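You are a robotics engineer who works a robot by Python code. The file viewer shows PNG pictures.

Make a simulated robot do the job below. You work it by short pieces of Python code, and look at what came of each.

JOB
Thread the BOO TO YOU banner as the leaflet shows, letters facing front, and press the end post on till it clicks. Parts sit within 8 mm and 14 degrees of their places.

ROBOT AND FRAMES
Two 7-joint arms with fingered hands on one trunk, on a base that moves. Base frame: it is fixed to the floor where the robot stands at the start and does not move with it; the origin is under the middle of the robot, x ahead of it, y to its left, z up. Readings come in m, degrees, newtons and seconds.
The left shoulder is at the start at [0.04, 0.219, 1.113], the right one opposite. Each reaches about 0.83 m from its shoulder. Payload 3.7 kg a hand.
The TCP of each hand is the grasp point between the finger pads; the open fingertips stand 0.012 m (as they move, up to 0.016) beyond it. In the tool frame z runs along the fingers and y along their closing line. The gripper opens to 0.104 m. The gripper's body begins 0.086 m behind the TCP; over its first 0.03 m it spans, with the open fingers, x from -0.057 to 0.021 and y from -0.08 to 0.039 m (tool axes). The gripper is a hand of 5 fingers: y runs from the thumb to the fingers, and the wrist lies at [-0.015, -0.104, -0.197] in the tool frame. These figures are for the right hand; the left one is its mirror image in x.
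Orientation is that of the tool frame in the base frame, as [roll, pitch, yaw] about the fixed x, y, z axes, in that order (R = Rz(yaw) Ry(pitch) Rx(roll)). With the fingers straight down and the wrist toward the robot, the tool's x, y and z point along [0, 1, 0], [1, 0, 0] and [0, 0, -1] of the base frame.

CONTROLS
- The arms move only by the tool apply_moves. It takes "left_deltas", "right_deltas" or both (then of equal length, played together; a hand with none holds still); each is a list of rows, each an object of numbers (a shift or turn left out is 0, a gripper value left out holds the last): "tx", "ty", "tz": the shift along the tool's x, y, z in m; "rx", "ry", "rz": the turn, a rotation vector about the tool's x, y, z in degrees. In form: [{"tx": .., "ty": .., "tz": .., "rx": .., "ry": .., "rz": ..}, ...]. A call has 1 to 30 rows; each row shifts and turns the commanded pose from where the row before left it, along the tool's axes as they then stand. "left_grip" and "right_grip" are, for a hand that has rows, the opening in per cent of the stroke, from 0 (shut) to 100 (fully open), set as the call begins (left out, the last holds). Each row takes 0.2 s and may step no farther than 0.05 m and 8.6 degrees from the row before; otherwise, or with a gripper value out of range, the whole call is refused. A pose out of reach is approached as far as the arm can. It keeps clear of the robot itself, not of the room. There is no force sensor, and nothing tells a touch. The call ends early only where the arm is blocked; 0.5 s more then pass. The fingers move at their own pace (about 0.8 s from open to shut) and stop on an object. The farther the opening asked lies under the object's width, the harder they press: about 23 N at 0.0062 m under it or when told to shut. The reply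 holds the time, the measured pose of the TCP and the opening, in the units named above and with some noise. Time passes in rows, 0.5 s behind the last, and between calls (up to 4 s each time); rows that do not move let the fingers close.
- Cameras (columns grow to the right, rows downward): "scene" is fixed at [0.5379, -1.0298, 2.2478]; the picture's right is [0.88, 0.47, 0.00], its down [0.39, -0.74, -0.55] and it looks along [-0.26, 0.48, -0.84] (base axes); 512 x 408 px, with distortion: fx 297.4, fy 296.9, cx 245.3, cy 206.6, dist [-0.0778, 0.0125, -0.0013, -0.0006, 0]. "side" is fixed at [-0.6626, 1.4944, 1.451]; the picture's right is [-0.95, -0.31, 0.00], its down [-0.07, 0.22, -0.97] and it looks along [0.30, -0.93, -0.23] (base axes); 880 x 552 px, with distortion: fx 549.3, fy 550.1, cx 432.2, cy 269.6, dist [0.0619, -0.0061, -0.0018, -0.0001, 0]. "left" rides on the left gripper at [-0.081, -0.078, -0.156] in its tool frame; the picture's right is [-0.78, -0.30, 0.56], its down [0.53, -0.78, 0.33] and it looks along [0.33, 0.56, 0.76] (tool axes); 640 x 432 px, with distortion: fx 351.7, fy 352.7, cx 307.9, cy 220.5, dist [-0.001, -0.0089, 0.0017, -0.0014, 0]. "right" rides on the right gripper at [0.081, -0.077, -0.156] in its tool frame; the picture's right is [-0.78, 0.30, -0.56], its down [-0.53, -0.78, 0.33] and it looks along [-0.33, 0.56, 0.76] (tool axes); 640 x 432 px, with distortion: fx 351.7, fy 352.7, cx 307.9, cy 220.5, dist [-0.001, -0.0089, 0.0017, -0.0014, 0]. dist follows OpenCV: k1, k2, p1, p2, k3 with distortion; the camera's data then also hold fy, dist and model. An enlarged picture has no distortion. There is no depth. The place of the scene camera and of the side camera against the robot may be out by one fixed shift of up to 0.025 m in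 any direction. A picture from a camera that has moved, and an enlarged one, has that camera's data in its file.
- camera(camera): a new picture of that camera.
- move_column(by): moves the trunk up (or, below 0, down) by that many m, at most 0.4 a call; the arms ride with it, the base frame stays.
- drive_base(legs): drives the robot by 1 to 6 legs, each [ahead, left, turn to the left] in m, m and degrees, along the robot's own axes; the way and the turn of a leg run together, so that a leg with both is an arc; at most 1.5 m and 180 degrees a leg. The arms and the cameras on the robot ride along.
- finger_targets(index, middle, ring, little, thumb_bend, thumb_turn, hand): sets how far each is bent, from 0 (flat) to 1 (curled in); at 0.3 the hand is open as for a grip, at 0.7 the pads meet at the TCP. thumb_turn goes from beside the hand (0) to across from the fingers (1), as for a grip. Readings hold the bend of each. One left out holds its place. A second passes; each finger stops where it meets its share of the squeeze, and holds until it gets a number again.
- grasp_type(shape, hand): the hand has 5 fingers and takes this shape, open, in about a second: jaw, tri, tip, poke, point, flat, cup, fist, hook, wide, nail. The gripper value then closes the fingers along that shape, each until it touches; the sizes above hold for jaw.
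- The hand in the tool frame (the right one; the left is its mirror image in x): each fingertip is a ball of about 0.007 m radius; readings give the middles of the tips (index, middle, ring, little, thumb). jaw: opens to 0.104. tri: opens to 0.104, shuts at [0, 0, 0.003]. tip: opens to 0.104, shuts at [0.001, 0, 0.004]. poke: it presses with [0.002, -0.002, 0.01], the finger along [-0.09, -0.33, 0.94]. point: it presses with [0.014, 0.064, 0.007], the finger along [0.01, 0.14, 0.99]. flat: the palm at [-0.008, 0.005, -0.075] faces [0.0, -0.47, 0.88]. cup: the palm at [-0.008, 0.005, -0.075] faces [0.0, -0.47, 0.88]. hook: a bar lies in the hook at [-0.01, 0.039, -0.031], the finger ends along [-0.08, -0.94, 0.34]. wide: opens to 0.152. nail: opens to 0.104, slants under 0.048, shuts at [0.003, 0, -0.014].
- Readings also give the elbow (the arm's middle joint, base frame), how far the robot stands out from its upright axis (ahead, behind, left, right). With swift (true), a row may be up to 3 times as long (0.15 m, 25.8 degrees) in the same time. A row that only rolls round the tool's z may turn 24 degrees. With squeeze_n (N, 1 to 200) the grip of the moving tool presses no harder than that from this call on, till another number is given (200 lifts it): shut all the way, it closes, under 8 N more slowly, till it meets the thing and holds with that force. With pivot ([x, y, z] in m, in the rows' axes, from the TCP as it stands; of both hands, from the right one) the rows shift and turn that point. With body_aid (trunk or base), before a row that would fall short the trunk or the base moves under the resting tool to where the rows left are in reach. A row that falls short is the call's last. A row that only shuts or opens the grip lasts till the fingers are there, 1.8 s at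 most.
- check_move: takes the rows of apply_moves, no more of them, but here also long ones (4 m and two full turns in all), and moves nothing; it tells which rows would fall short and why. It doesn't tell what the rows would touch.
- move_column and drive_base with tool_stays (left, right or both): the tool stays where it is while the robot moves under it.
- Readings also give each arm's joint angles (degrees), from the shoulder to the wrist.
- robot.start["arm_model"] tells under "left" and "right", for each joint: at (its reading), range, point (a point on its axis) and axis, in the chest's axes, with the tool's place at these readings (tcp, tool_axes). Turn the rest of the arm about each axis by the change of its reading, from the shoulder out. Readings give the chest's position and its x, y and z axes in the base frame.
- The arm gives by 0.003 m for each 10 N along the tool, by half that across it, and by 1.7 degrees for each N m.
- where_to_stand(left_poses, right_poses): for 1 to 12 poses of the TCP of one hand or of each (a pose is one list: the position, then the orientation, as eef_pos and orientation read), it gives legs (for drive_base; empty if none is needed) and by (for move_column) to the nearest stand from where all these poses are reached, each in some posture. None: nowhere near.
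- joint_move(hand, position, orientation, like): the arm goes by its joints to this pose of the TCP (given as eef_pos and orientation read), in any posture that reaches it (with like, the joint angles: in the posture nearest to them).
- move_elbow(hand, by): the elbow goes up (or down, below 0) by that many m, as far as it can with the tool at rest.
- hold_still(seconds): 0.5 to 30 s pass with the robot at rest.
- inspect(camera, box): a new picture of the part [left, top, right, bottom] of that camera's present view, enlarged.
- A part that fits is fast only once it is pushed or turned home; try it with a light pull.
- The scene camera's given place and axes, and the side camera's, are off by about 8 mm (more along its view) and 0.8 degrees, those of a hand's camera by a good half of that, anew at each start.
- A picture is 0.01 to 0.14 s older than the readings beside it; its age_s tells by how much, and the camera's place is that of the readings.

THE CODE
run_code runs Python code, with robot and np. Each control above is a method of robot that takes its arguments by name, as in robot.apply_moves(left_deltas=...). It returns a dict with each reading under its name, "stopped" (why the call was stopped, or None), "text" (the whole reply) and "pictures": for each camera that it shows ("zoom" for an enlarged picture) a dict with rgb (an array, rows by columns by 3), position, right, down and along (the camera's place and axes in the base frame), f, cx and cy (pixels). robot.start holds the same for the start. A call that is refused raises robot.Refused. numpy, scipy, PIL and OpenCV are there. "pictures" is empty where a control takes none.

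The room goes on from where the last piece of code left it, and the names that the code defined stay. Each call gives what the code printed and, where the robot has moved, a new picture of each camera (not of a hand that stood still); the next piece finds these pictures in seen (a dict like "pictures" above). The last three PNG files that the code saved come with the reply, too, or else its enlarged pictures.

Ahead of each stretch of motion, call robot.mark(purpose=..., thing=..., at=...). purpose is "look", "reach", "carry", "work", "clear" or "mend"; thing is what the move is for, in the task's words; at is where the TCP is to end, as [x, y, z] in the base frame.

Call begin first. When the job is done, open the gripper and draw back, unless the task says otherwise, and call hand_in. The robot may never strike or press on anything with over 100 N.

Request:
begin()

```text
The code runs in /workdir/runs/start0.
time_s: 0.0
left_eef_pos: [0.4988, 0.2363, 1.1803]
left_orientation: [-179.9, 0.1, 90.0]
left_width: 0.1036
left_shape: jaw
left_bend: [0.3, 0.3, 0.3, 0.3, 0.3, 0.97]
left_fingertips: [[-0.0061, 0.0584, 0.0025], [0.0117, 0.0584, 0.0041], [0.0286, 0.0599, -0.0002], [0.0424, 0.0569, -0.0185], [0.0003, -0.0588, 0.0023]]
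left_joint angles: [97.2, 40.4, -45.5, 94.9, 67.7, -114.1, 40.9]
left_elbow: [0.2882, 0.4134, 1.1572]
right_eef_pos: [0.4524, -0.1871, 1.2051]
right_orientation: [-179.9, 0.0, 90.0]
right_width: 0.1038
right_shape: jaw
right_bend: [0.3, 0.3, 0.3, 0.3, 0.3, 0.97]
right_fingertips: [[0.006, 0.0581, 0.0023], [-0.0108, 0.0594, 0.0044], [-0.0289, 0.0596, -0.0005], [-0.0431, 0.0576, -0.0189], [0.0005, -0.0591, 0.003]]
right_joint angles: [108.1, 39.1, -54.3, 100.4, -101.3, 115.1, -125.8]
right_elbow: [0.2808, -0.4089, 1.2041]
trunk travel left (down, up): [-0.35, 0.121]
robot x, y, heading: [-0.0008, 0.0, -0.3]
stands out: [0.575, 0.373, 0.494, 0.485]
chest position: [0.0026, -0.0003, 1.112]
chest axes: [[1.0, 0.0, -0.0021], [0.0, 1.0, -0.0002], [0.0021, 0.0002, 1.0]]
at 0 s; pictures: scene, right, left, side
```

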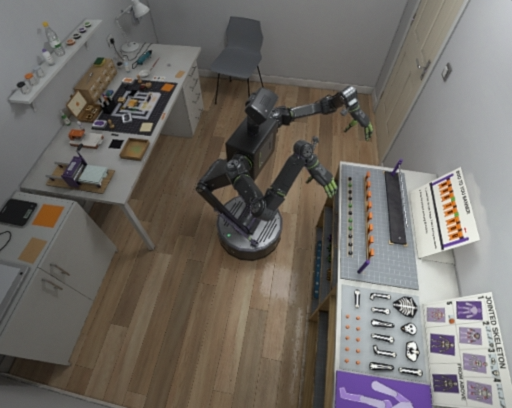

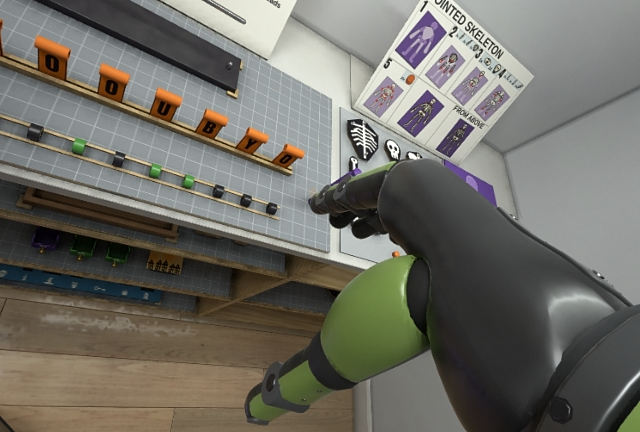

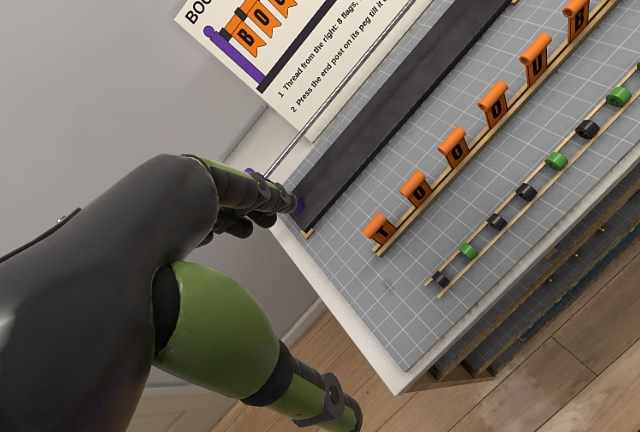

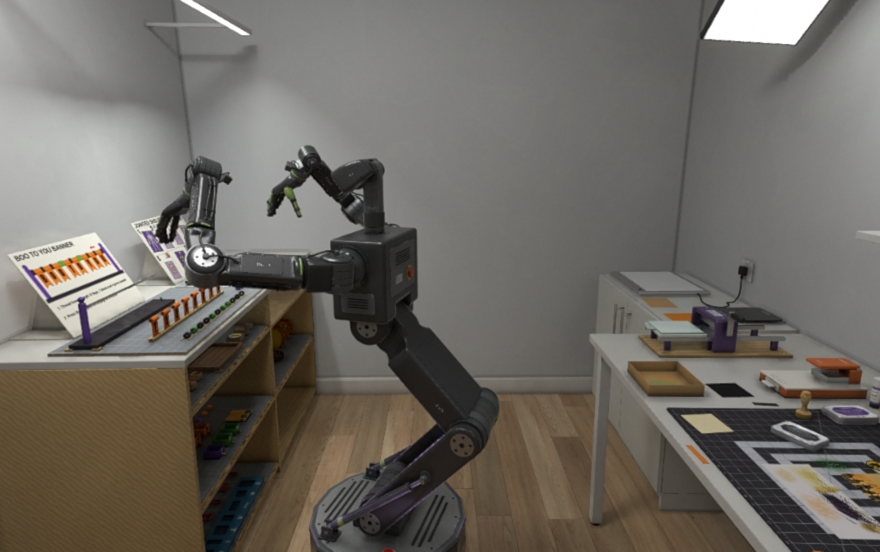

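```python
from PIL import Image
import cv2, os
def save(p,name,scale=1):
    im=Image.fromarray(p['rgb'] if isinstance(p,dict) else p)
    if scale!=1: im=im.resize((int(im.width*scale),int(im.height*scale)),Image.LANCZOS)
    im.save(name)
print(robot.start.keys())
print({k:(v if k!='rgb' else v.shape) for k,v in robot.start['pictures']['left'].items()})
print(robot.start['arm_model'])
a=robot.inspect(camera='side',box=[0,220,160,340]); save(a['pictures']['zoom'],'a.png')
print({k:(v if k!='rgb' else v.shape) for k,v in a['pictures']['zoom'].items()})
b=robot.inspect(camera='scene',box=[400,160,500,260]); save(b['pictures']['zoom'],'b.png')
c=robot.inspect(camera='scene',box=[325,150,445,300]); save(c['pictures']['zoom'],'c.png')
```

```text
dict_keys(['stopped', 'text', 'time_s', 'left_eef_pos', 'left_orientation', 'left_width', 'left_shape', 'left_bend', 'left_fingertips', 'left_joint angles', 'left_elbow', 'right_eef_pos', 'right_orientation', 'right_width', 'right_shape', 'right_bend', 'right_fingertips', 'right_joint angles', 'right_elbow', 'trunk travel left (down, up)', 'robot x, y, heading', 'stands out', 'chest position', 'chest axes', 'pictures', 'arm_model'])
{'position': array([0.4216, 0.154 , 1.3358]), 'right': array([-0.2981, -0.776 , -0.5558]), 'down': array([-0.7772,  0.5354, -0.3306]), 'along': array([ 0.5542,  0.3334, -0.7627]), 'f': 351.7, 'cx': 307.9, 'cy': 220.5, 'fy': 352.7, 'dist': array([-0.001 , -0.0089,  0.0017, -0.0014,  0.    ]), 'model': 'radial', 'age_s': 0.04, 'rgb': (432, 640, 3)}
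{'left': {'at': [97.15, 40.37, -45.47, 94.94, 67.73, -114.14, 40.85], 'range': [[-66.0, 170.0], [-23.0, 147.0], [-147.0, 147.0], [2.0, 144.0], [-164.0, 164.0], [-115.0, 115.0], [-172.0, 172.0]], 'point': [[0.0377, 0.1504, 0.0007], [0.0377, 0.219, 0.0007], [0.1096, 0.2806, 0.0099], [0.2848, 0.4136, 0.0464], [0.3289, 0.3696, 0.1192], [0.3892, 0.2507, 0.2672], [0.4224, 0.2507, 0.2233]], 'axis': [[0.0, -1.0, -0.0002], [-0.1266, -0.0002, 0.992], [-0.7557, -0.6477, -0.0965], [0.5409, -0.5342, -0.6497], [-0.3028, 0.597, -0.7429], [-0.5212, -0.7563, -0.3953], [-0.6043, 0.0, 0.7968]], 'slides': [False, False, False, False, False, False, False], 'tcp': [0.4942, 0.2357, 0.0702], 'tool_axes': [[0.0001, 1.0, 0.0001], [1.0, -0.0001, 0.0031], [0.0031, 0.0001, -1.0]]}, 'right': {'at': [108.13, 39.14, -54.34, 100.43, -101.34, 115.11, -125.84], 'range': [[-66.0, 170.0], [-23.0, 147.0], [-147.0, 147.0], [2.0, 144.0], [-164.0, 164.0], [-115.0, 115.0], [-172.0, 172.0]], 'point': [[0.0377, -0.1508, 0.0006], [0.0377, -0.2193, 0.0006], [0.1078, -0.2794, 0.0237], [0.2774, -0.407, 0.0919], [0.3086, -0.3483, 0.161], [0.3417, -0.2022, 0.2921], [0.3749, -0.2022, 0.2483]], 'axis': [[0.0, -1.0, -0.0002], [0.3132, 0.0002, -0.9497], [0.7366, -0.6313, 0.2428], [-0.6039, -0.4522, 0.6563], [0.1662, 0.7339, 0.6586], [-0.6456, 0.5858, -0.4899], [0.6045, -0.0001, -0.7966]], 'slides': [False, False, False, False, False, False, False], 'tcp': [0.4468, -0.1872, 0.0952], 'tool_axes': [[0.0003, 1.0, 0.0001], [1.0, -0.0003, 0.0033], [0.0033, 0.0001, -1.0]]}}
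{'position': array([-0.6626,  1.4944,  1.451 ]), 'right': array([-0.9507, -0.3102,  0.    ]), 'down': array([-0.0706,  0.2163, -0.9738]), 'along': array([ 0.3021, -0.9257, -0.2276]), 'f': 2552.6, 'cx': 2034.2, 'cy': 225.5, 'age_s': 0.044, 'rgb': (548, 880, 3)}
at 0 s; pictures: a.png, b.png, c.png
```

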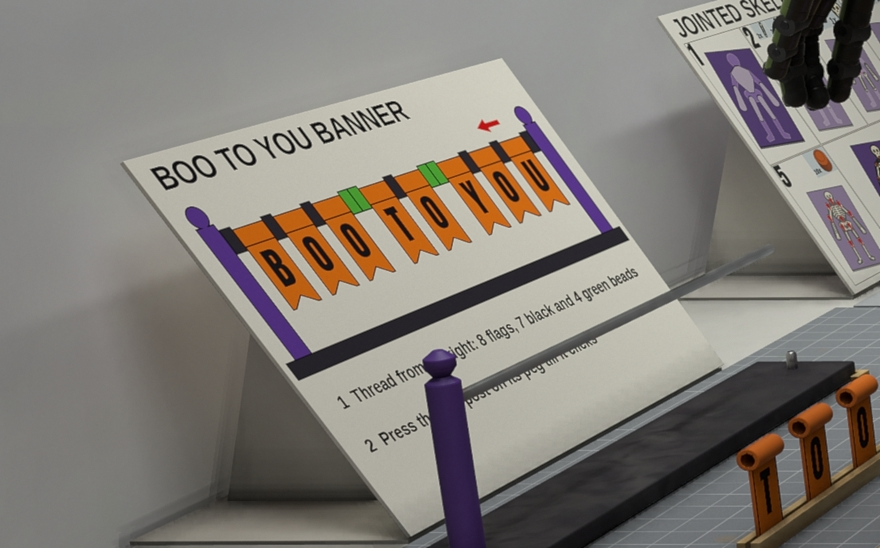

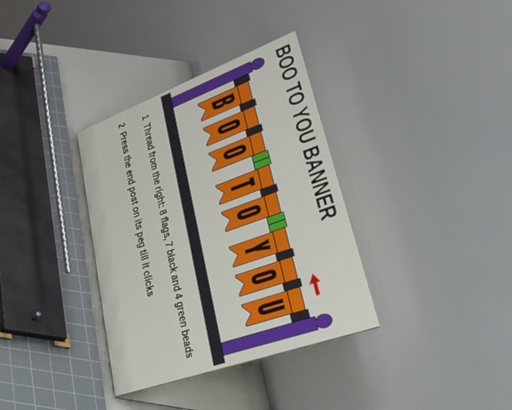

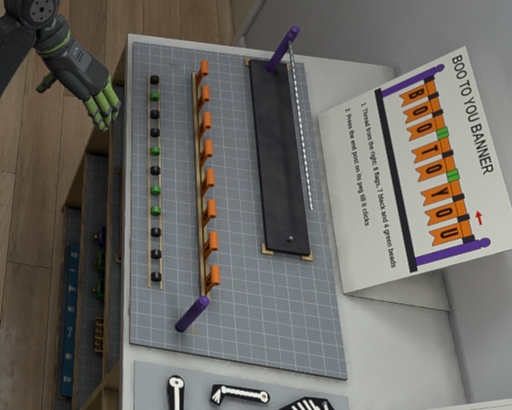

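```python
Z={}
def zoom(cam,box,name=None):
    r=robot.inspect(camera=cam,box=box); p=r['pictures']['zoom']
    if name: save(p,name+'.png'); Z[name]=p
    return p
zoom('scene',[430,185,490,255],'leaf')
zoom('side',[40,275,260,375],'s1')
zoom('scene',[335,225,420,293],'sc1')
```

```text
at 0 s; pictures: leaf.png, s1.png, sc1.png
```

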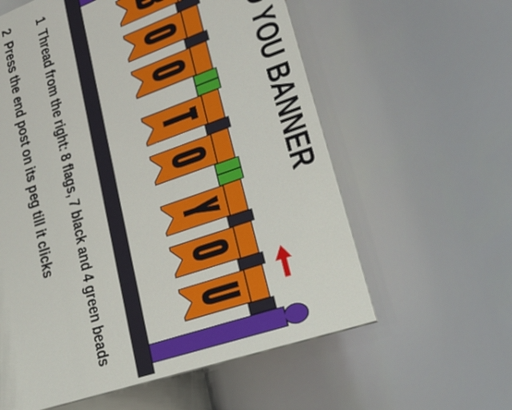

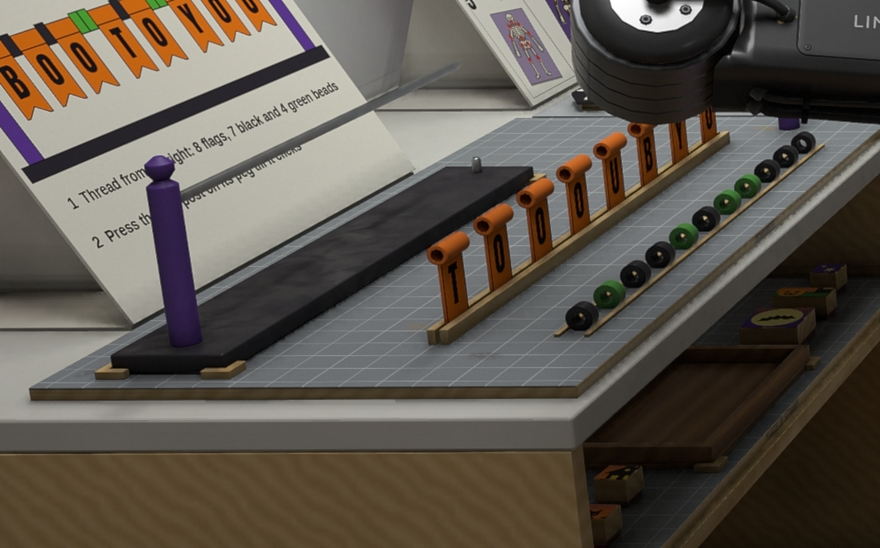

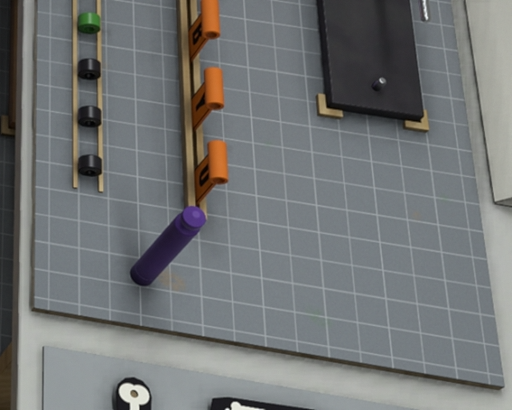

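```python
zoom('right',[0,20,160,180],'r1')
zoom('right',[140,60,400,240],'r2')
zoom('left',[340,130,560,310],'l1')
```

```text
at 0 s; pictures: r1.png, r2.png, l1.png
```

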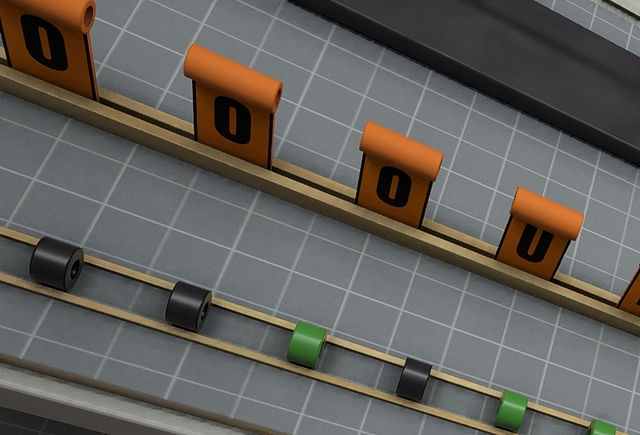

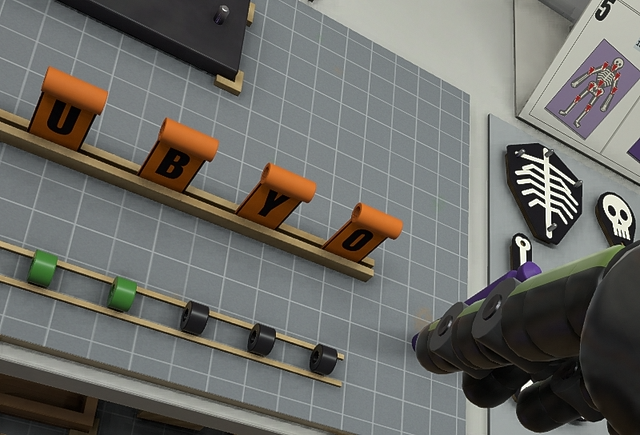

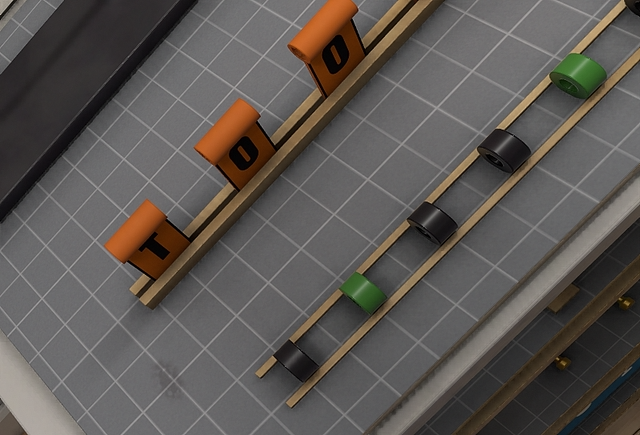

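```python
zoom('side',[20,245,120,305],'leaf2')
zoom('left',[190,0,430,200],'l2')
zoom('right',[100,0,300,110],'r3')
```

```text
at 0 s; pictures: leaf2.png, l2.png, r3.png
```

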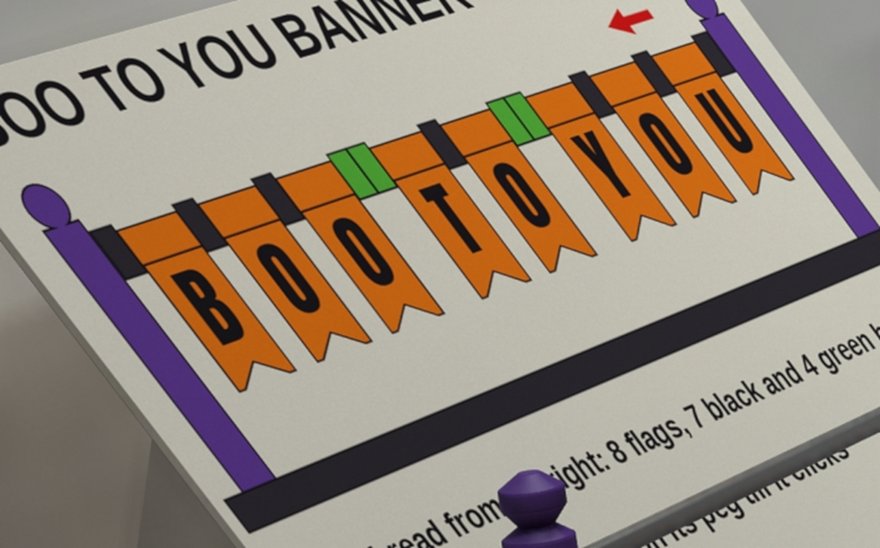

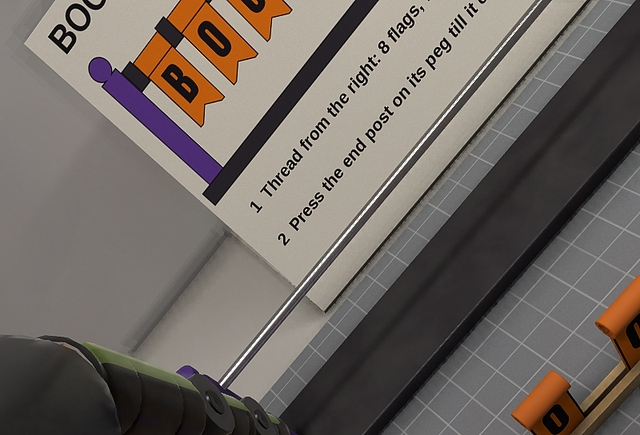

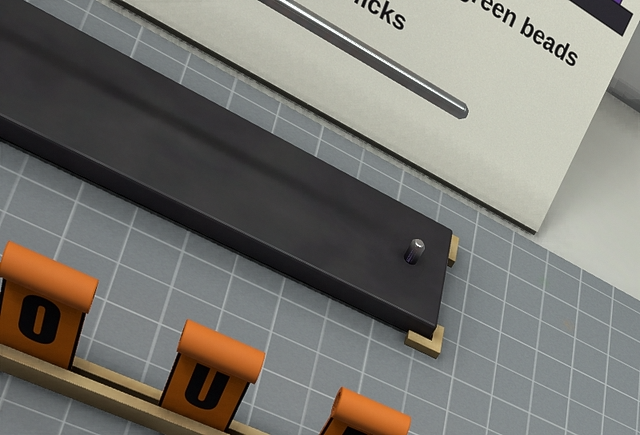

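```python
zoom('side',[60,290,180,360],'s2')
zoom('side',[140,275,260,345],'s3')
zoom('scene',[365,152,425,200],'sc2')
```

```text
at 0 s; pictures: s2.png, s3.png, sc2.png
```

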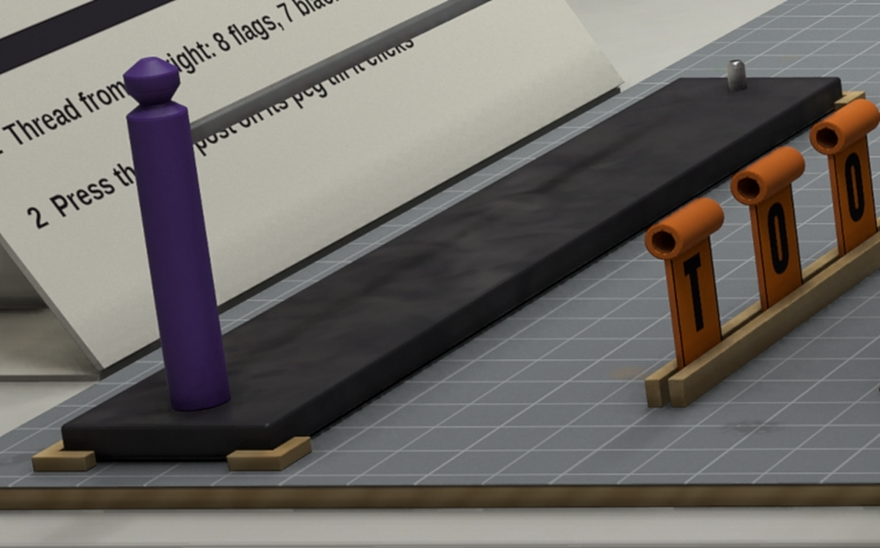

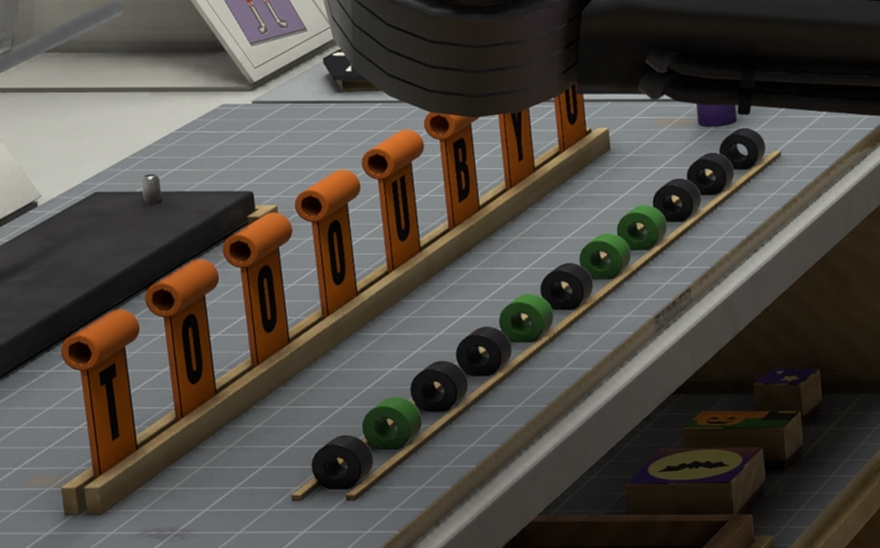

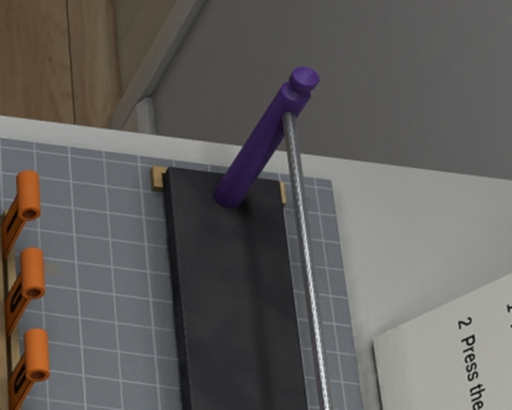

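```python
from scipy.spatial.transform import Rotation as Rot
from scipy.optimize import least_squares
np.set_printoptions(precision=4,suppress=True,linewidth=150)
def camR(p): 
    M=np.stack([p['right'],p['down'],p['along']],1).astype(float)
    U,S,Vt=np.linalg.svd(M); return U@Vt
def ray(p,uv):
    if 'dist' in p and p['dist'] is not None:
        K=np.array([[p['f'],0,p['cx']],[0,p.get('fy',p['f']),p['cy']],[0,0,1]])
        xy=cv2.undistortPoints(np.array([[uv]],float),K,np.array(p['dist'],float))[0,0]
    else: xy=np.array([(uv[0]-p['cx'])/p['f'],(uv[1]-p['cy'])/p.get('fy',p['f'])])
    d=camR(p)@np.array([xy[0],xy[1],1]); return np.array(p['position'],float),d/np.linalg.norm(d)
def tri(obs):
    A=np.zeros((3,3));b=np.zeros(3);rs=[ray(Z[n] if isinstance(n,str) else n,uv) for n,uv in obs]
    for o,d in rs:
        M=np.eye(3)-np.outer(d,d);A+=M;b+=M@o
    X=np.linalg.solve(A,b)
    return X,[round(float(np.linalg.norm(np.cross(X-o,d))),4) for o,d in rs]
print('peg',tri([('r3',(417,245)),('s2',(737,62)),('sc1',(381,81))]))
print('tip',tri([('r3',(466,113)),('s1',(458,67)),('sc1',(425,19))]))
print('lpost',tri([('s2',(151,58)),('sc2',(304,76))]))
print('bead11',tri([('r2',(323,358)),('s3',(742,148)),('sc1',(89,164))]))
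print('bead1',tri([('l1',(296,361)),('s3',(342,461))]))
print('bead3',tri([('l1',(432,223)),('s3',(438,385)),('r1',(57,263))]))
print('bead3',tri([('l1',(432,223)),('r1',(57,263))]))
print('bead4',tri([('l1',(503,151)),('r1',(189,306))]))
print('bead5',tri([('l1',(578,76)),('r1',(307,345))]))
print('flag2 (O)',tri([('l1',(226,132)),('s3',(182,287))]))
print('flag3 (O)',tri([('l1',(324,31)),('s3',(258,238)),('r1',(233,78))]))
for k,p in Z.items(): print(k,p['f'],p['cx'],p['cy'],p['rgb'].shape,p['along'])
```

```text
peg (array([ 0.908 , -0.0604,  0.893 ]), [0.0039, 0.0168, 0.0166])
tip (array([ 0.9044, -0.0484,  0.9817]), [0.0023, 0.0172, 0.0163])
lpost (array([0.7792, 0.3438, 1.0196]), [0.0152, 0.0152])
bead11 (array([ 0.706 , -0.2486,  0.8738]), [0.0026, 0.0164, 0.0142])
bead1 (array([0.5534, 0.2059, 0.8731]), [0.0099, 0.0099])
bead3 (array([0.5847, 0.1144, 0.8739]), [0.0071, 0.0113, 0.0043])
bead3 (array([0.5902, 0.1182, 0.8731]), [0.0012, 0.0012])
bead4 (array([0.6044, 0.0718, 0.8743]), [0.0011, 0.0011])
bead5 (array([0.6178, 0.0254, 0.8766]), [0.0012, 0.0012])
flag2 (O) (array([0.6604, 0.1703, 0.9282]), [0.0105, 0.0105])
flag3 (O) (array([0.6809, 0.1046, 0.9301]), [0.0074, 0.0114, 0.0041])
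leaf 1643.2 -986.5 124.3 (410, 512, 3) [-0.256   0.4811 -0.8385]
s1 2297.8 1595.0 44.0 (548, 880, 3) [ 0.3021 -0.9257 -0.2276]
sc1 1679.0 -510.5 -101.5 (410, 512, 3) [-0.256   0.4811 -0.8385]
r1 941.7 920.0 543.4 (435, 640, 3) [ 0.5554 -0.3333 -0.7618]
r2 849.6 411.2 388.2 (435, 640, 3) [ 0.5554 -0.3333 -0.7618]
l1 847.6 -24.9 219.7 (435, 640, 3) [ 0.5542  0.3334 -0.7627]
leaf2 5122.9 3732.6 221.7 (548, 880, 3) [ 0.3021 -0.9257 -0.2276]
l2 761.0 314.5 479.3 (435, 640, 3) [ 0.5542  0.3334 -0.7627]
r3 1119.2 664.5 743.5 (435, 640, 3) [ 0.5554 -0.3333 -0.7618]
s2 4239.5 2800.2 -148.6 (548, 880, 3) [ 0.3021 -0.9257 -0.2276]
s3 4153.4 2173.1 -29.8 (548, 880, 3) [ 0.3021 -0.9257 -0.2276]
sc2 2369.1 -966.3 455.2 (410, 512, 3) [-0.256   0.4811 -0.8385]
at 0 s; pictures: none, as the robot has not moved
```

```python
import time
def mosaic(cam,box,k=3.0):
    # virtual pinhole picture, k times enlarged, of the box (plain picture pixels)
    W0,H0={'left':(640,432),'right':(640,432),'scene':(512,408),'side':(880,552)}[cam]
    b=robot.start['pictures'][cam]; f=b['f']*k
    l,t,r,bo=box
    cx=(b['cx']-l)*k; cy=(b['cy']-t)*k
    W=int((r-l)*k);H=int((bo-t)*k)
    out=np.zeros((H,W,3),np.float32);wt=np.zeros((H,W),np.float32)
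    tw,th=W0/k,H0/k
    nx=int(np.ceil((r-l)/(tw*0.92)));ny=int(np.ceil((bo-t)/(th*0.92)))
    ps=[]
    for i in range(nx):
        for j in range(ny):
            xc=l+(i+.5)*(r-l)/nx; yc=t+(j+.5)*(bo-t)/ny
            x0=min(max(0,xc-tw/2),W0-tw);y0=min(max(0,yc-th/2),H0-th)
            p=robot.inspect(camera=cam,box=[int(x0),int(y0),int(x0+tw),int(y0+th)])['pictures']['zoom']; ps.append(p)
            s=f/p['f']
            M=np.array([[s,0,cx-s*p['cx']],[0,s,cy-s*p['cy']]])
            h,w=p['rgb'].shape[:2]
            m=np.minimum.outer(np.minimum(np.arange(h),h-1-np.arange(h)),np.minimum(np.arange(w),w-1-np.arange(w))).astype(np.float32)
            m=cv2.warpAffine(np.clip(m-1,0,20),M,(W,H))
            out+=cv2.warpAffine(p['rgb'].astype(np.float32),M,(W,H),flags=cv2.INTER_CUBIC,borderMode=cv2.BORDER_REPLICATE)*m[...,None];wt+=m
    out=np.clip(out/np.maximum(wt,1e-6)[...,None],0,255).astype(np.uint8)
    q={kk:np.mean([p[kk] for p in ps],0) for kk in('position','right','down','along')}
    q.update(rgb=out,f=f,cx=cx,cy=cy,cam=cam,sd=np.std([p['position'] for p in ps],0))
    return q
t=time.time()
MR=mosaic('right',[0,0,400,280],4); print(time.time()-t,MR['sd'],MR['position'])
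ML=mosaic('left',[240,0,640,400],4); print(time.time()-t,ML['sd'])
save(MR,'MR.png');save(ML,'ML.png')
```

```text
11.553436279296875 [0. 0. 0.] [ 0.3746 -0.1055  1.3606]
30.988346576690674 [0. 0. 0.]
at 0 s; pictures: MR.png, ML.png
```

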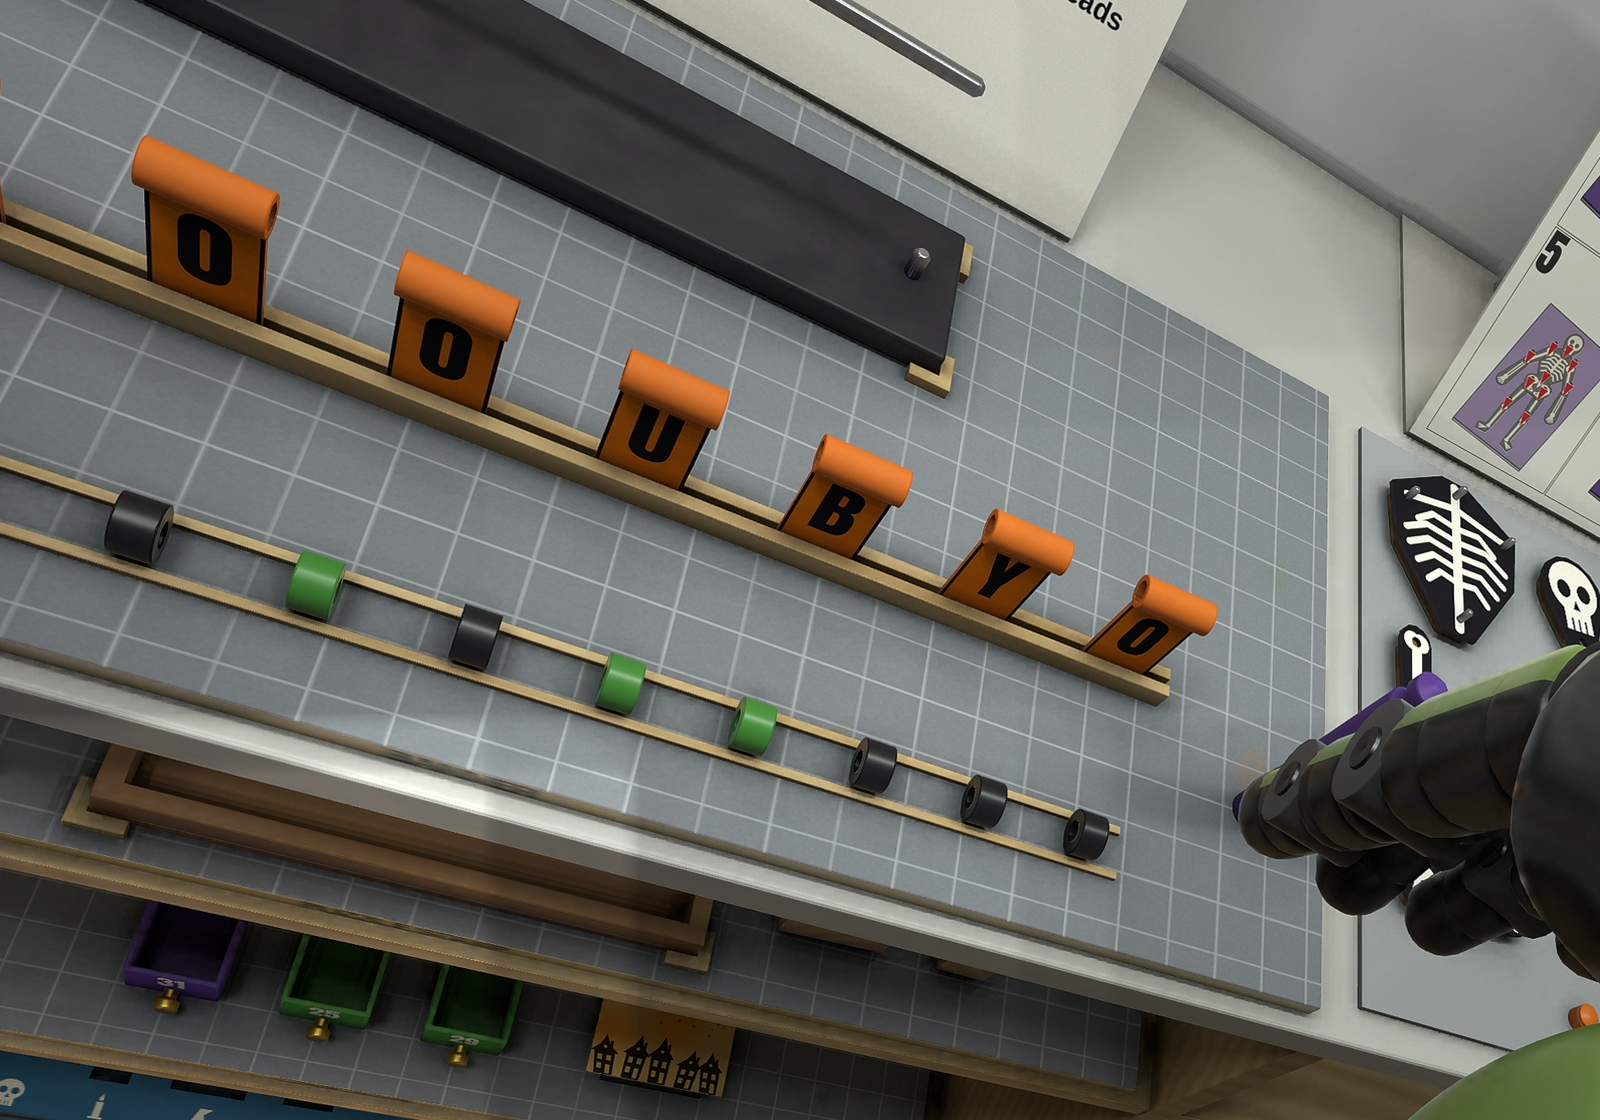

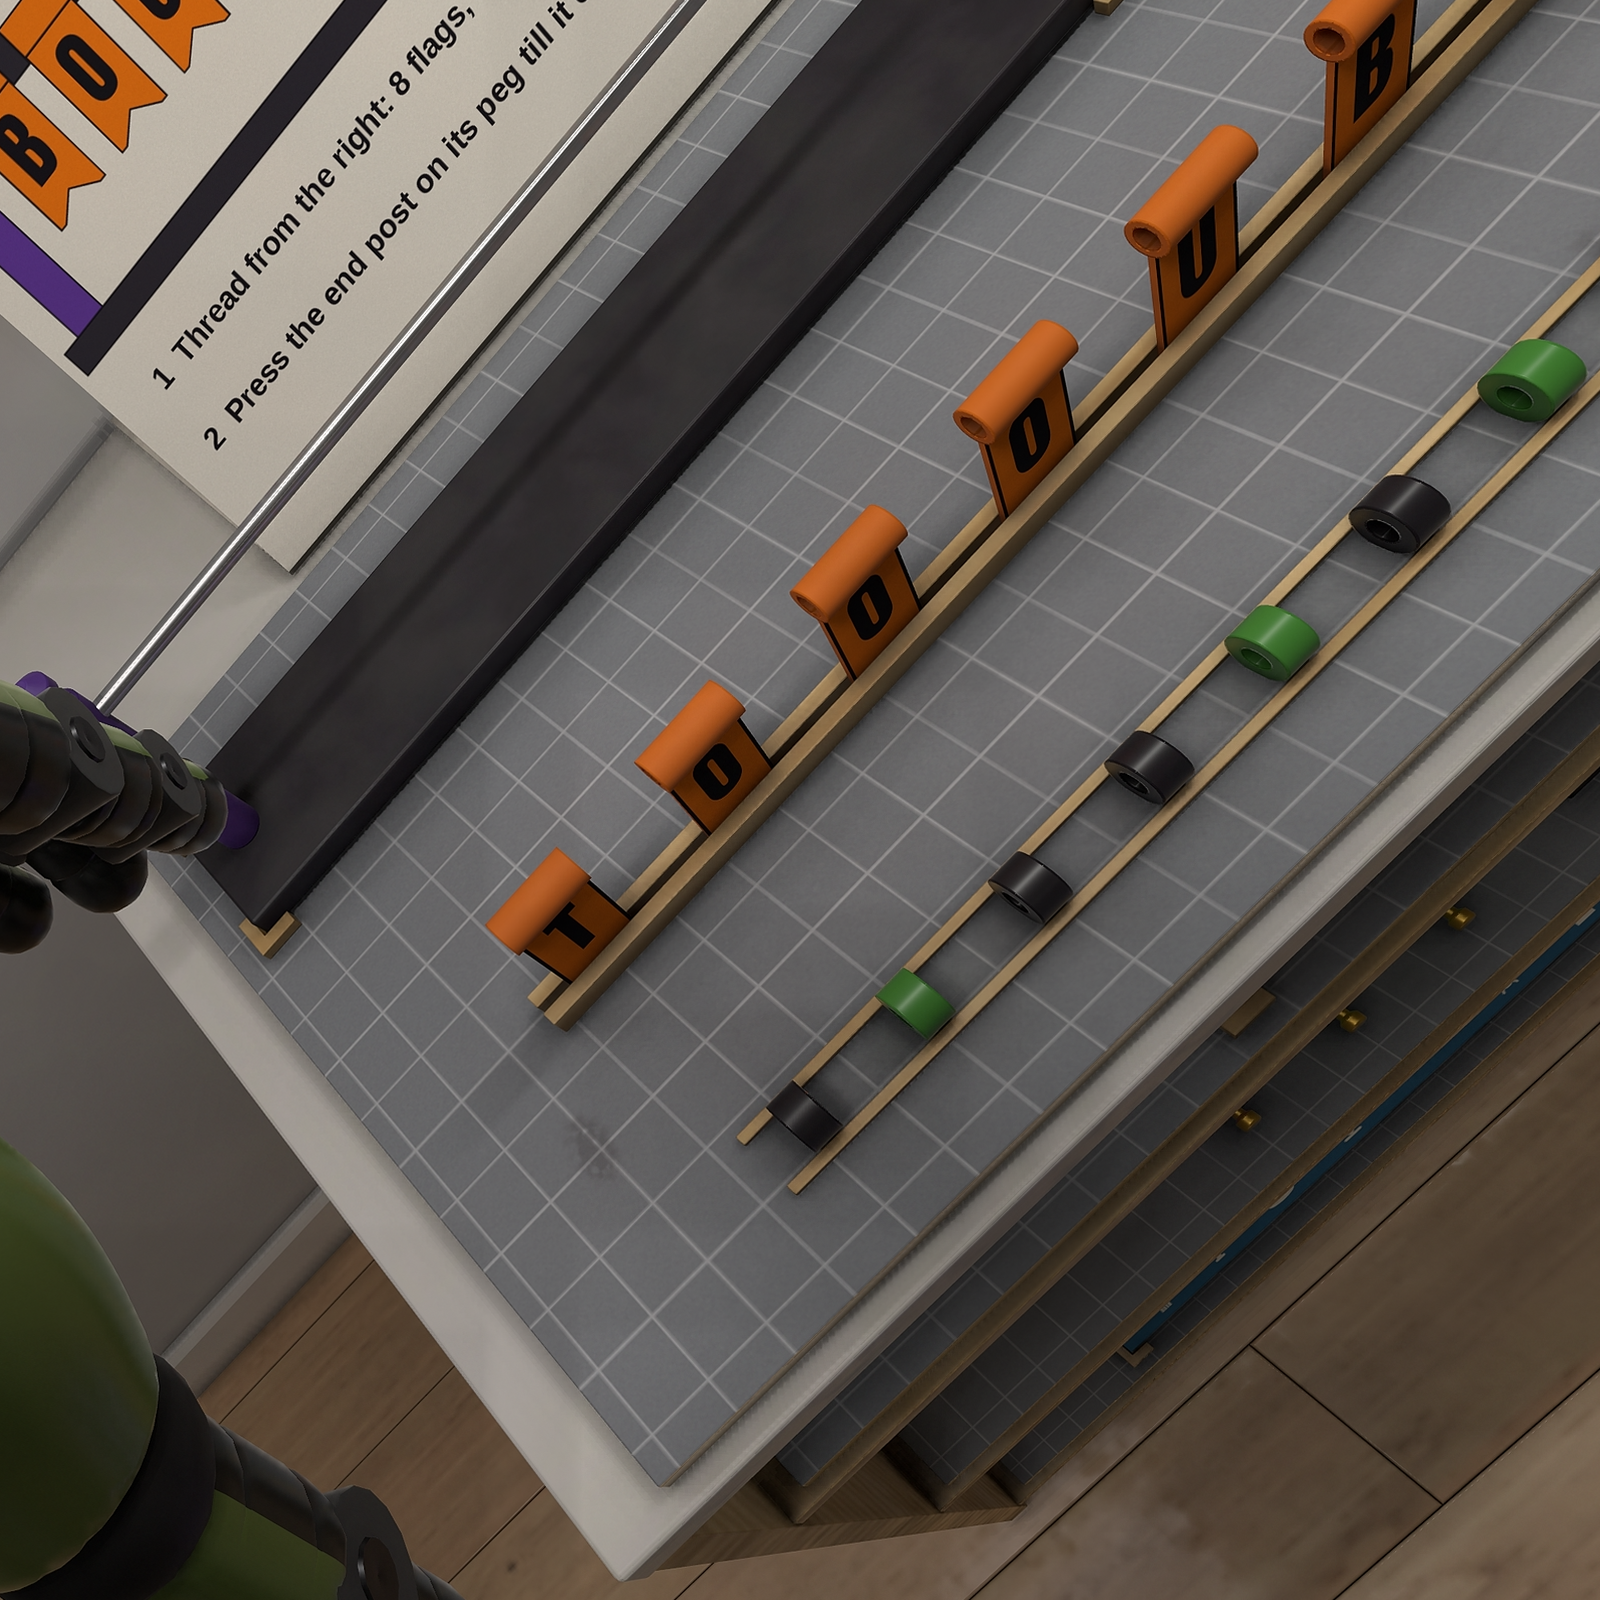

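```python
def proj(p,X,R=None,o=None):
    R=camR(p) if R is None else R; o=np.array(p['position']) if o is None else o
    c=(np.asarray(X,float)-o)@R
    x=c[...,0]/c[...,2];y=c[...,1]/c[...,2]
    if p.get('dist') is not None:
        k1,k2,p1,p2,k3=p['dist'];r2=x*x+y*y;s=1+k1*r2+k2*r2*r2+k3*r2**3
        x,y=x*s+2*p1*x*y+p2*(r2+2*x*x),y*s+p1*(r2+2*y*y)+2*p2*x*y
    return np.stack([p['f']*x+p['cx'],p.get('fy',p['f'])*y+p['cy']],-1)
def rectify(p,xr,yr,z,res=0.0005,R=None,o=None):
    xs=np.arange(xr[1],xr[0],-res);ys=np.arange(yr[1],yr[0],-res)
    X=np.stack(np.broadcast_arrays(xs[:,None],ys[None,:],z),-1)
    uv=proj(p,X,R,o).astype(np.float32)
    return cv2.remap(p['rgb'],uv[...,0],uv[...,1],cv2.INTER_LINEAR)
a=rectify(MR,(0.45,1.05),(-0.4,0.4),0.863);b=rectify(ML,(0.45,1.05),(-0.4,0.4),0.863)
save(a,'a.png');save(b,'b.png')
```

```text
at 0 s; pictures: a.png, b.png
```

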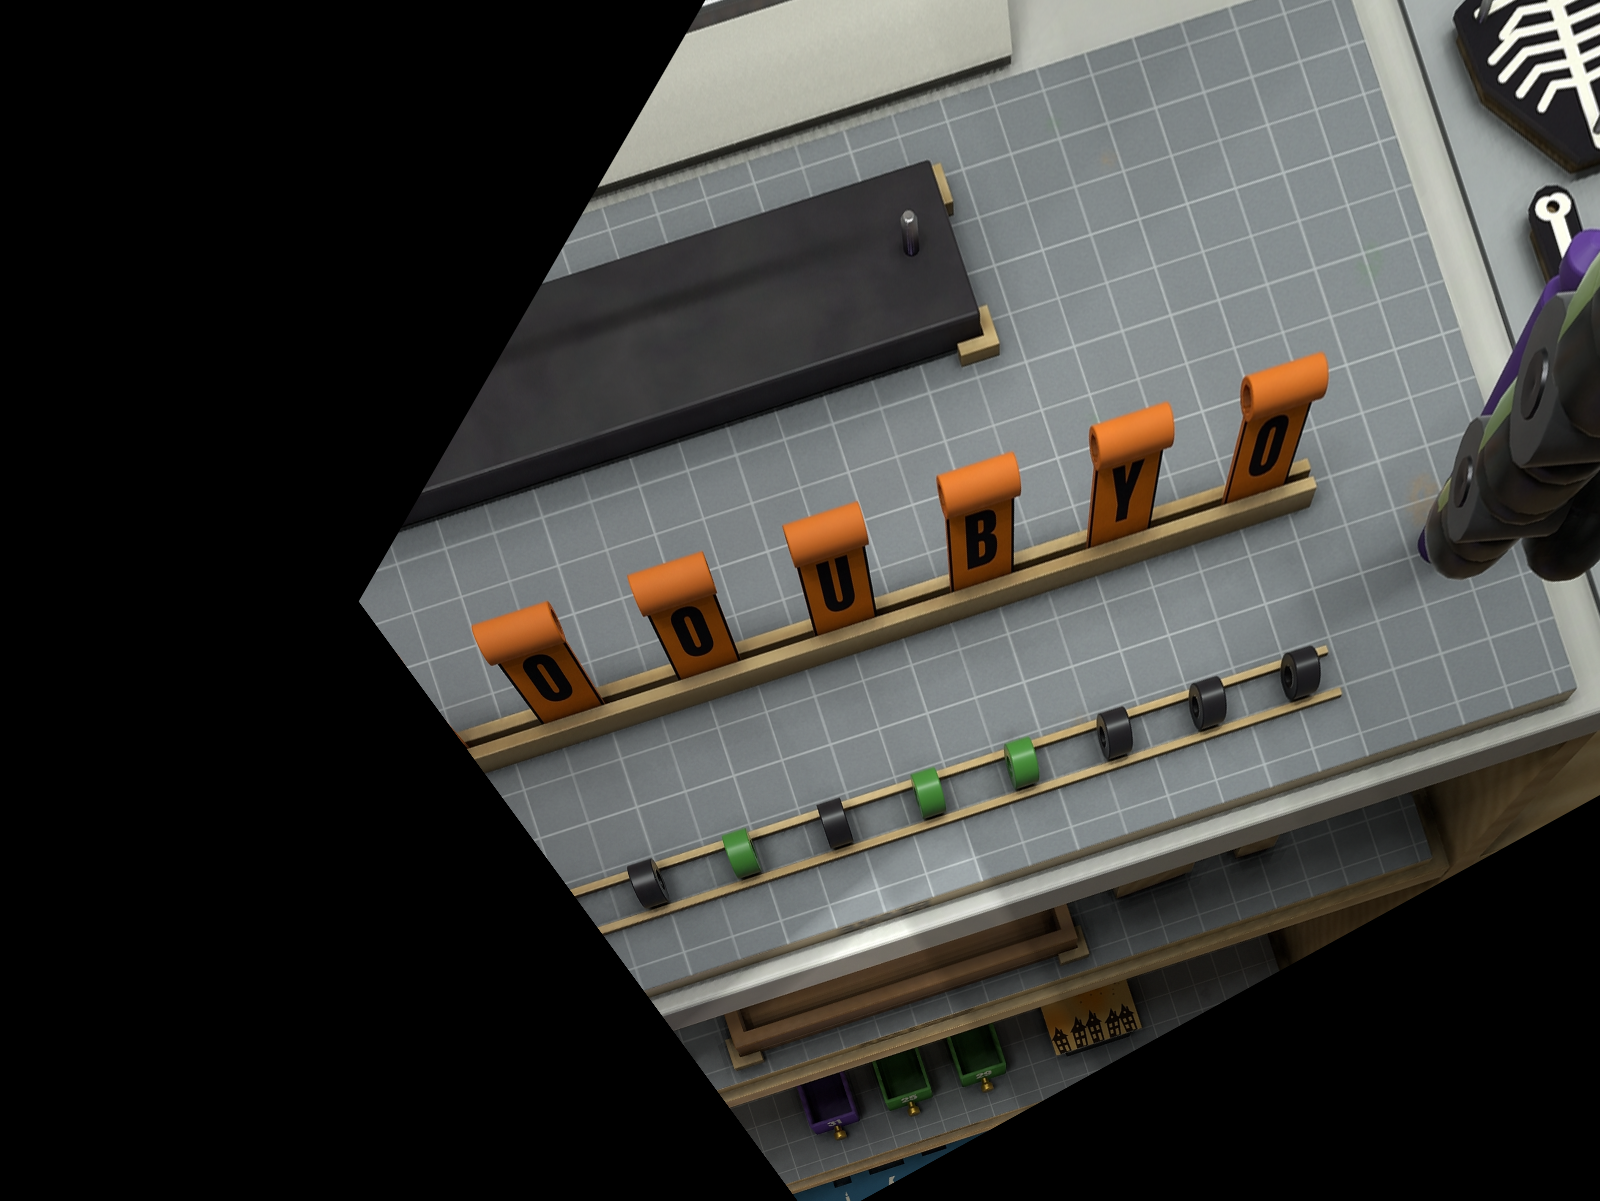

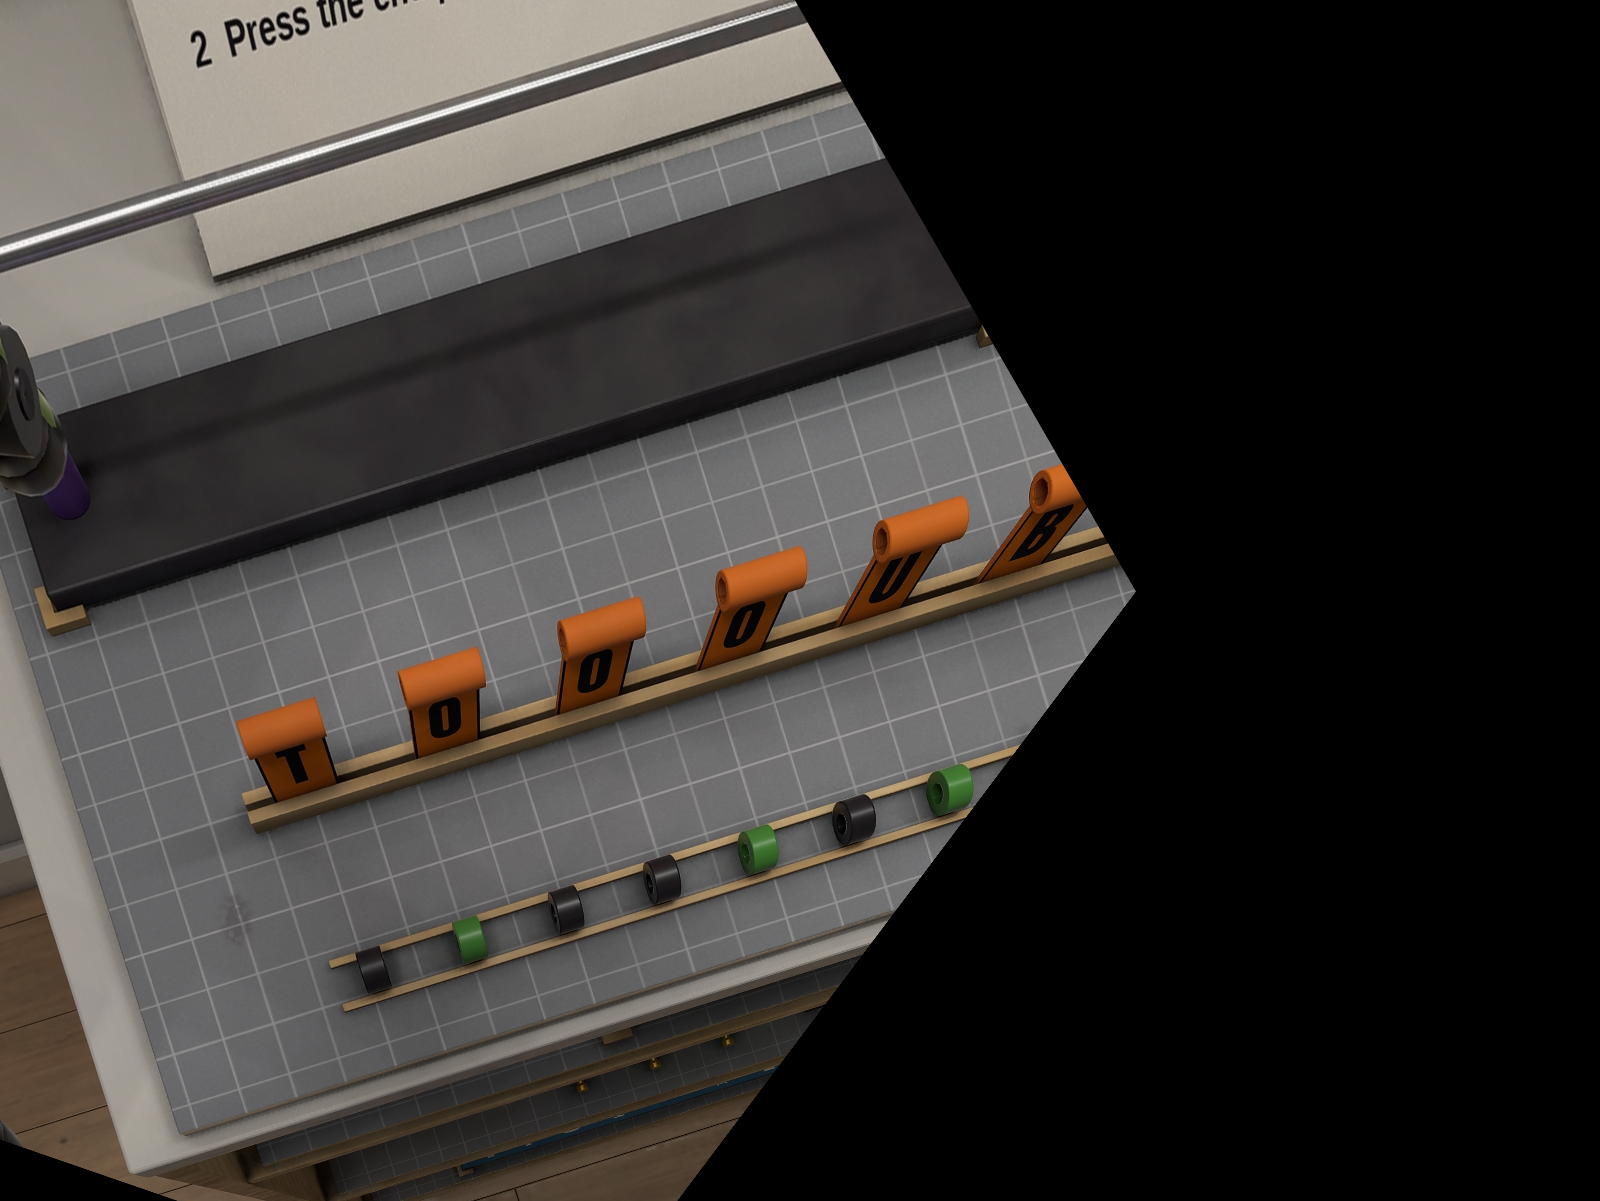

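```python
from scipy import ndimage as ndi
def Rz(d): return Rot.from_euler('z',d,degrees=True).as_matrix()
# mat frame -> base: X = MO + MRot @ m
MO=np.array([0.70,0.0,0.863]); MRot=Rz(17.3)
def rect_m(p,R,o,ar,lr,res,h=0.0):
    A=np.arange(ar[1],ar[0],-res);L=np.arange(lr[1],lr[0],-res)
    X=np.stack(np.broadcast_arrays(A[:,None],L[None,:],h),-1)
    uv=proj(p,X,R,o).astype(np.float32)
    behind=((X-o)@R[:,2])<0.02
    uv[behind]=-100
    return cv2.remap(p['rgb'],uv[...,0],uv[...,1],cv2.INTER_LINEAR),A,L
def ridge_pts(p,R,o,ar,lr,res=0.0004):
    im,A,L=rect_m(p,R,o,ar,lr,res)
    f=im.astype(np.float32);g=f.mean(2)
    bg=cv2.medianBlur(im,15).astype(np.float32);gb=bg.mean(2)
    sat=(f.max(2)-f.min(2))/np.maximum(g,1)
    ok=(sat<0.26)&(g>55)&(g<225)&(f[...,2]>f[...,0]-7)&(g>gb*0.86)&(g<gb*1.6)
    ok=cv2.erode(ok.astype(np.uint8),np.ones((13,13),np.uint8))>0
    out=[]
    for ax in(0,1):
        s=[1.5,1.5];s[1-ax]=3.5;od=[0,0];od[ax]=2
        r=-ndi.gaussian_filter(g,s,order=od)/np.maximum(gb,1)
        rm=np.roll(r,1,ax);rp=np.roll(r,-1,ax)
        pk=(r>rm)&(r>=rp)&(r>0.008)&ok
        sub=np.zeros_like(pk);
        if ax==0: sub[:,::4]=True
        else: sub[::4,:]=True
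        i,j=np.nonzero(pk&sub)
        d=0.5*(rm[i,j]-rp[i,j])/(rm[i,j]-2*r[i,j]+rp[i,j])
        a=A[i]-(d*res if ax==0 else 0);l=L[j]-(d*res if ax==1 else 0)
        X=np.stack([a,l,0*a],-1)
        c=(X-o)@R; out.append((c/c[:,2:3],X))
    return out
def cam_in_m(p): return MRot.T@camR(p),MRot.T@(np.array(p['position'])-MO)
for p in(MR,ML):
    R,o=cam_in_m(p);pts=ridge_pts(p,R,o,(-0.13,0.26),(-0.32,0.4))
    for ax in(0,1):
        X=pts[ax][1];best=[]
        for pitch in np.arange(0.023,0.029,0.00002):
            for sk in np.arange(-0.02,0.02,0.002):
                z=np.exp(2j*np.pi*(X[:,ax]+sk*X[:,1-ax])/pitch).mean();best.append((abs(z),pitch,sk,np.angle(z)/2/np.pi*pitch))
        print(p['cam'],ax,len(X),np.array(max(best)))
R,o=cam_in_m(MR);a,_,_=rect_m(MR,R,o,(-0.18,0.3),(-0.36,0.44),0.0005);R,o=cam_in_m(ML);b,_,_=rect_m(ML,R,o,(-0.18,0.3),(-0.36,0.44),0.0005)
save((a//2+b//2),'a.png')
```

```text
right 0 2577 [ 0.9978  0.0253  0.01   -0.0002]
right 1 2687 [ 0.999   0.0254 -0.014  -0.0074]
left 0 2373 [ 0.998   0.0262 -0.      0.0028]
left 1 2445 [ 0.9981  0.0261 -0.      0.0128]
at 0 s; pictures: a.png
```

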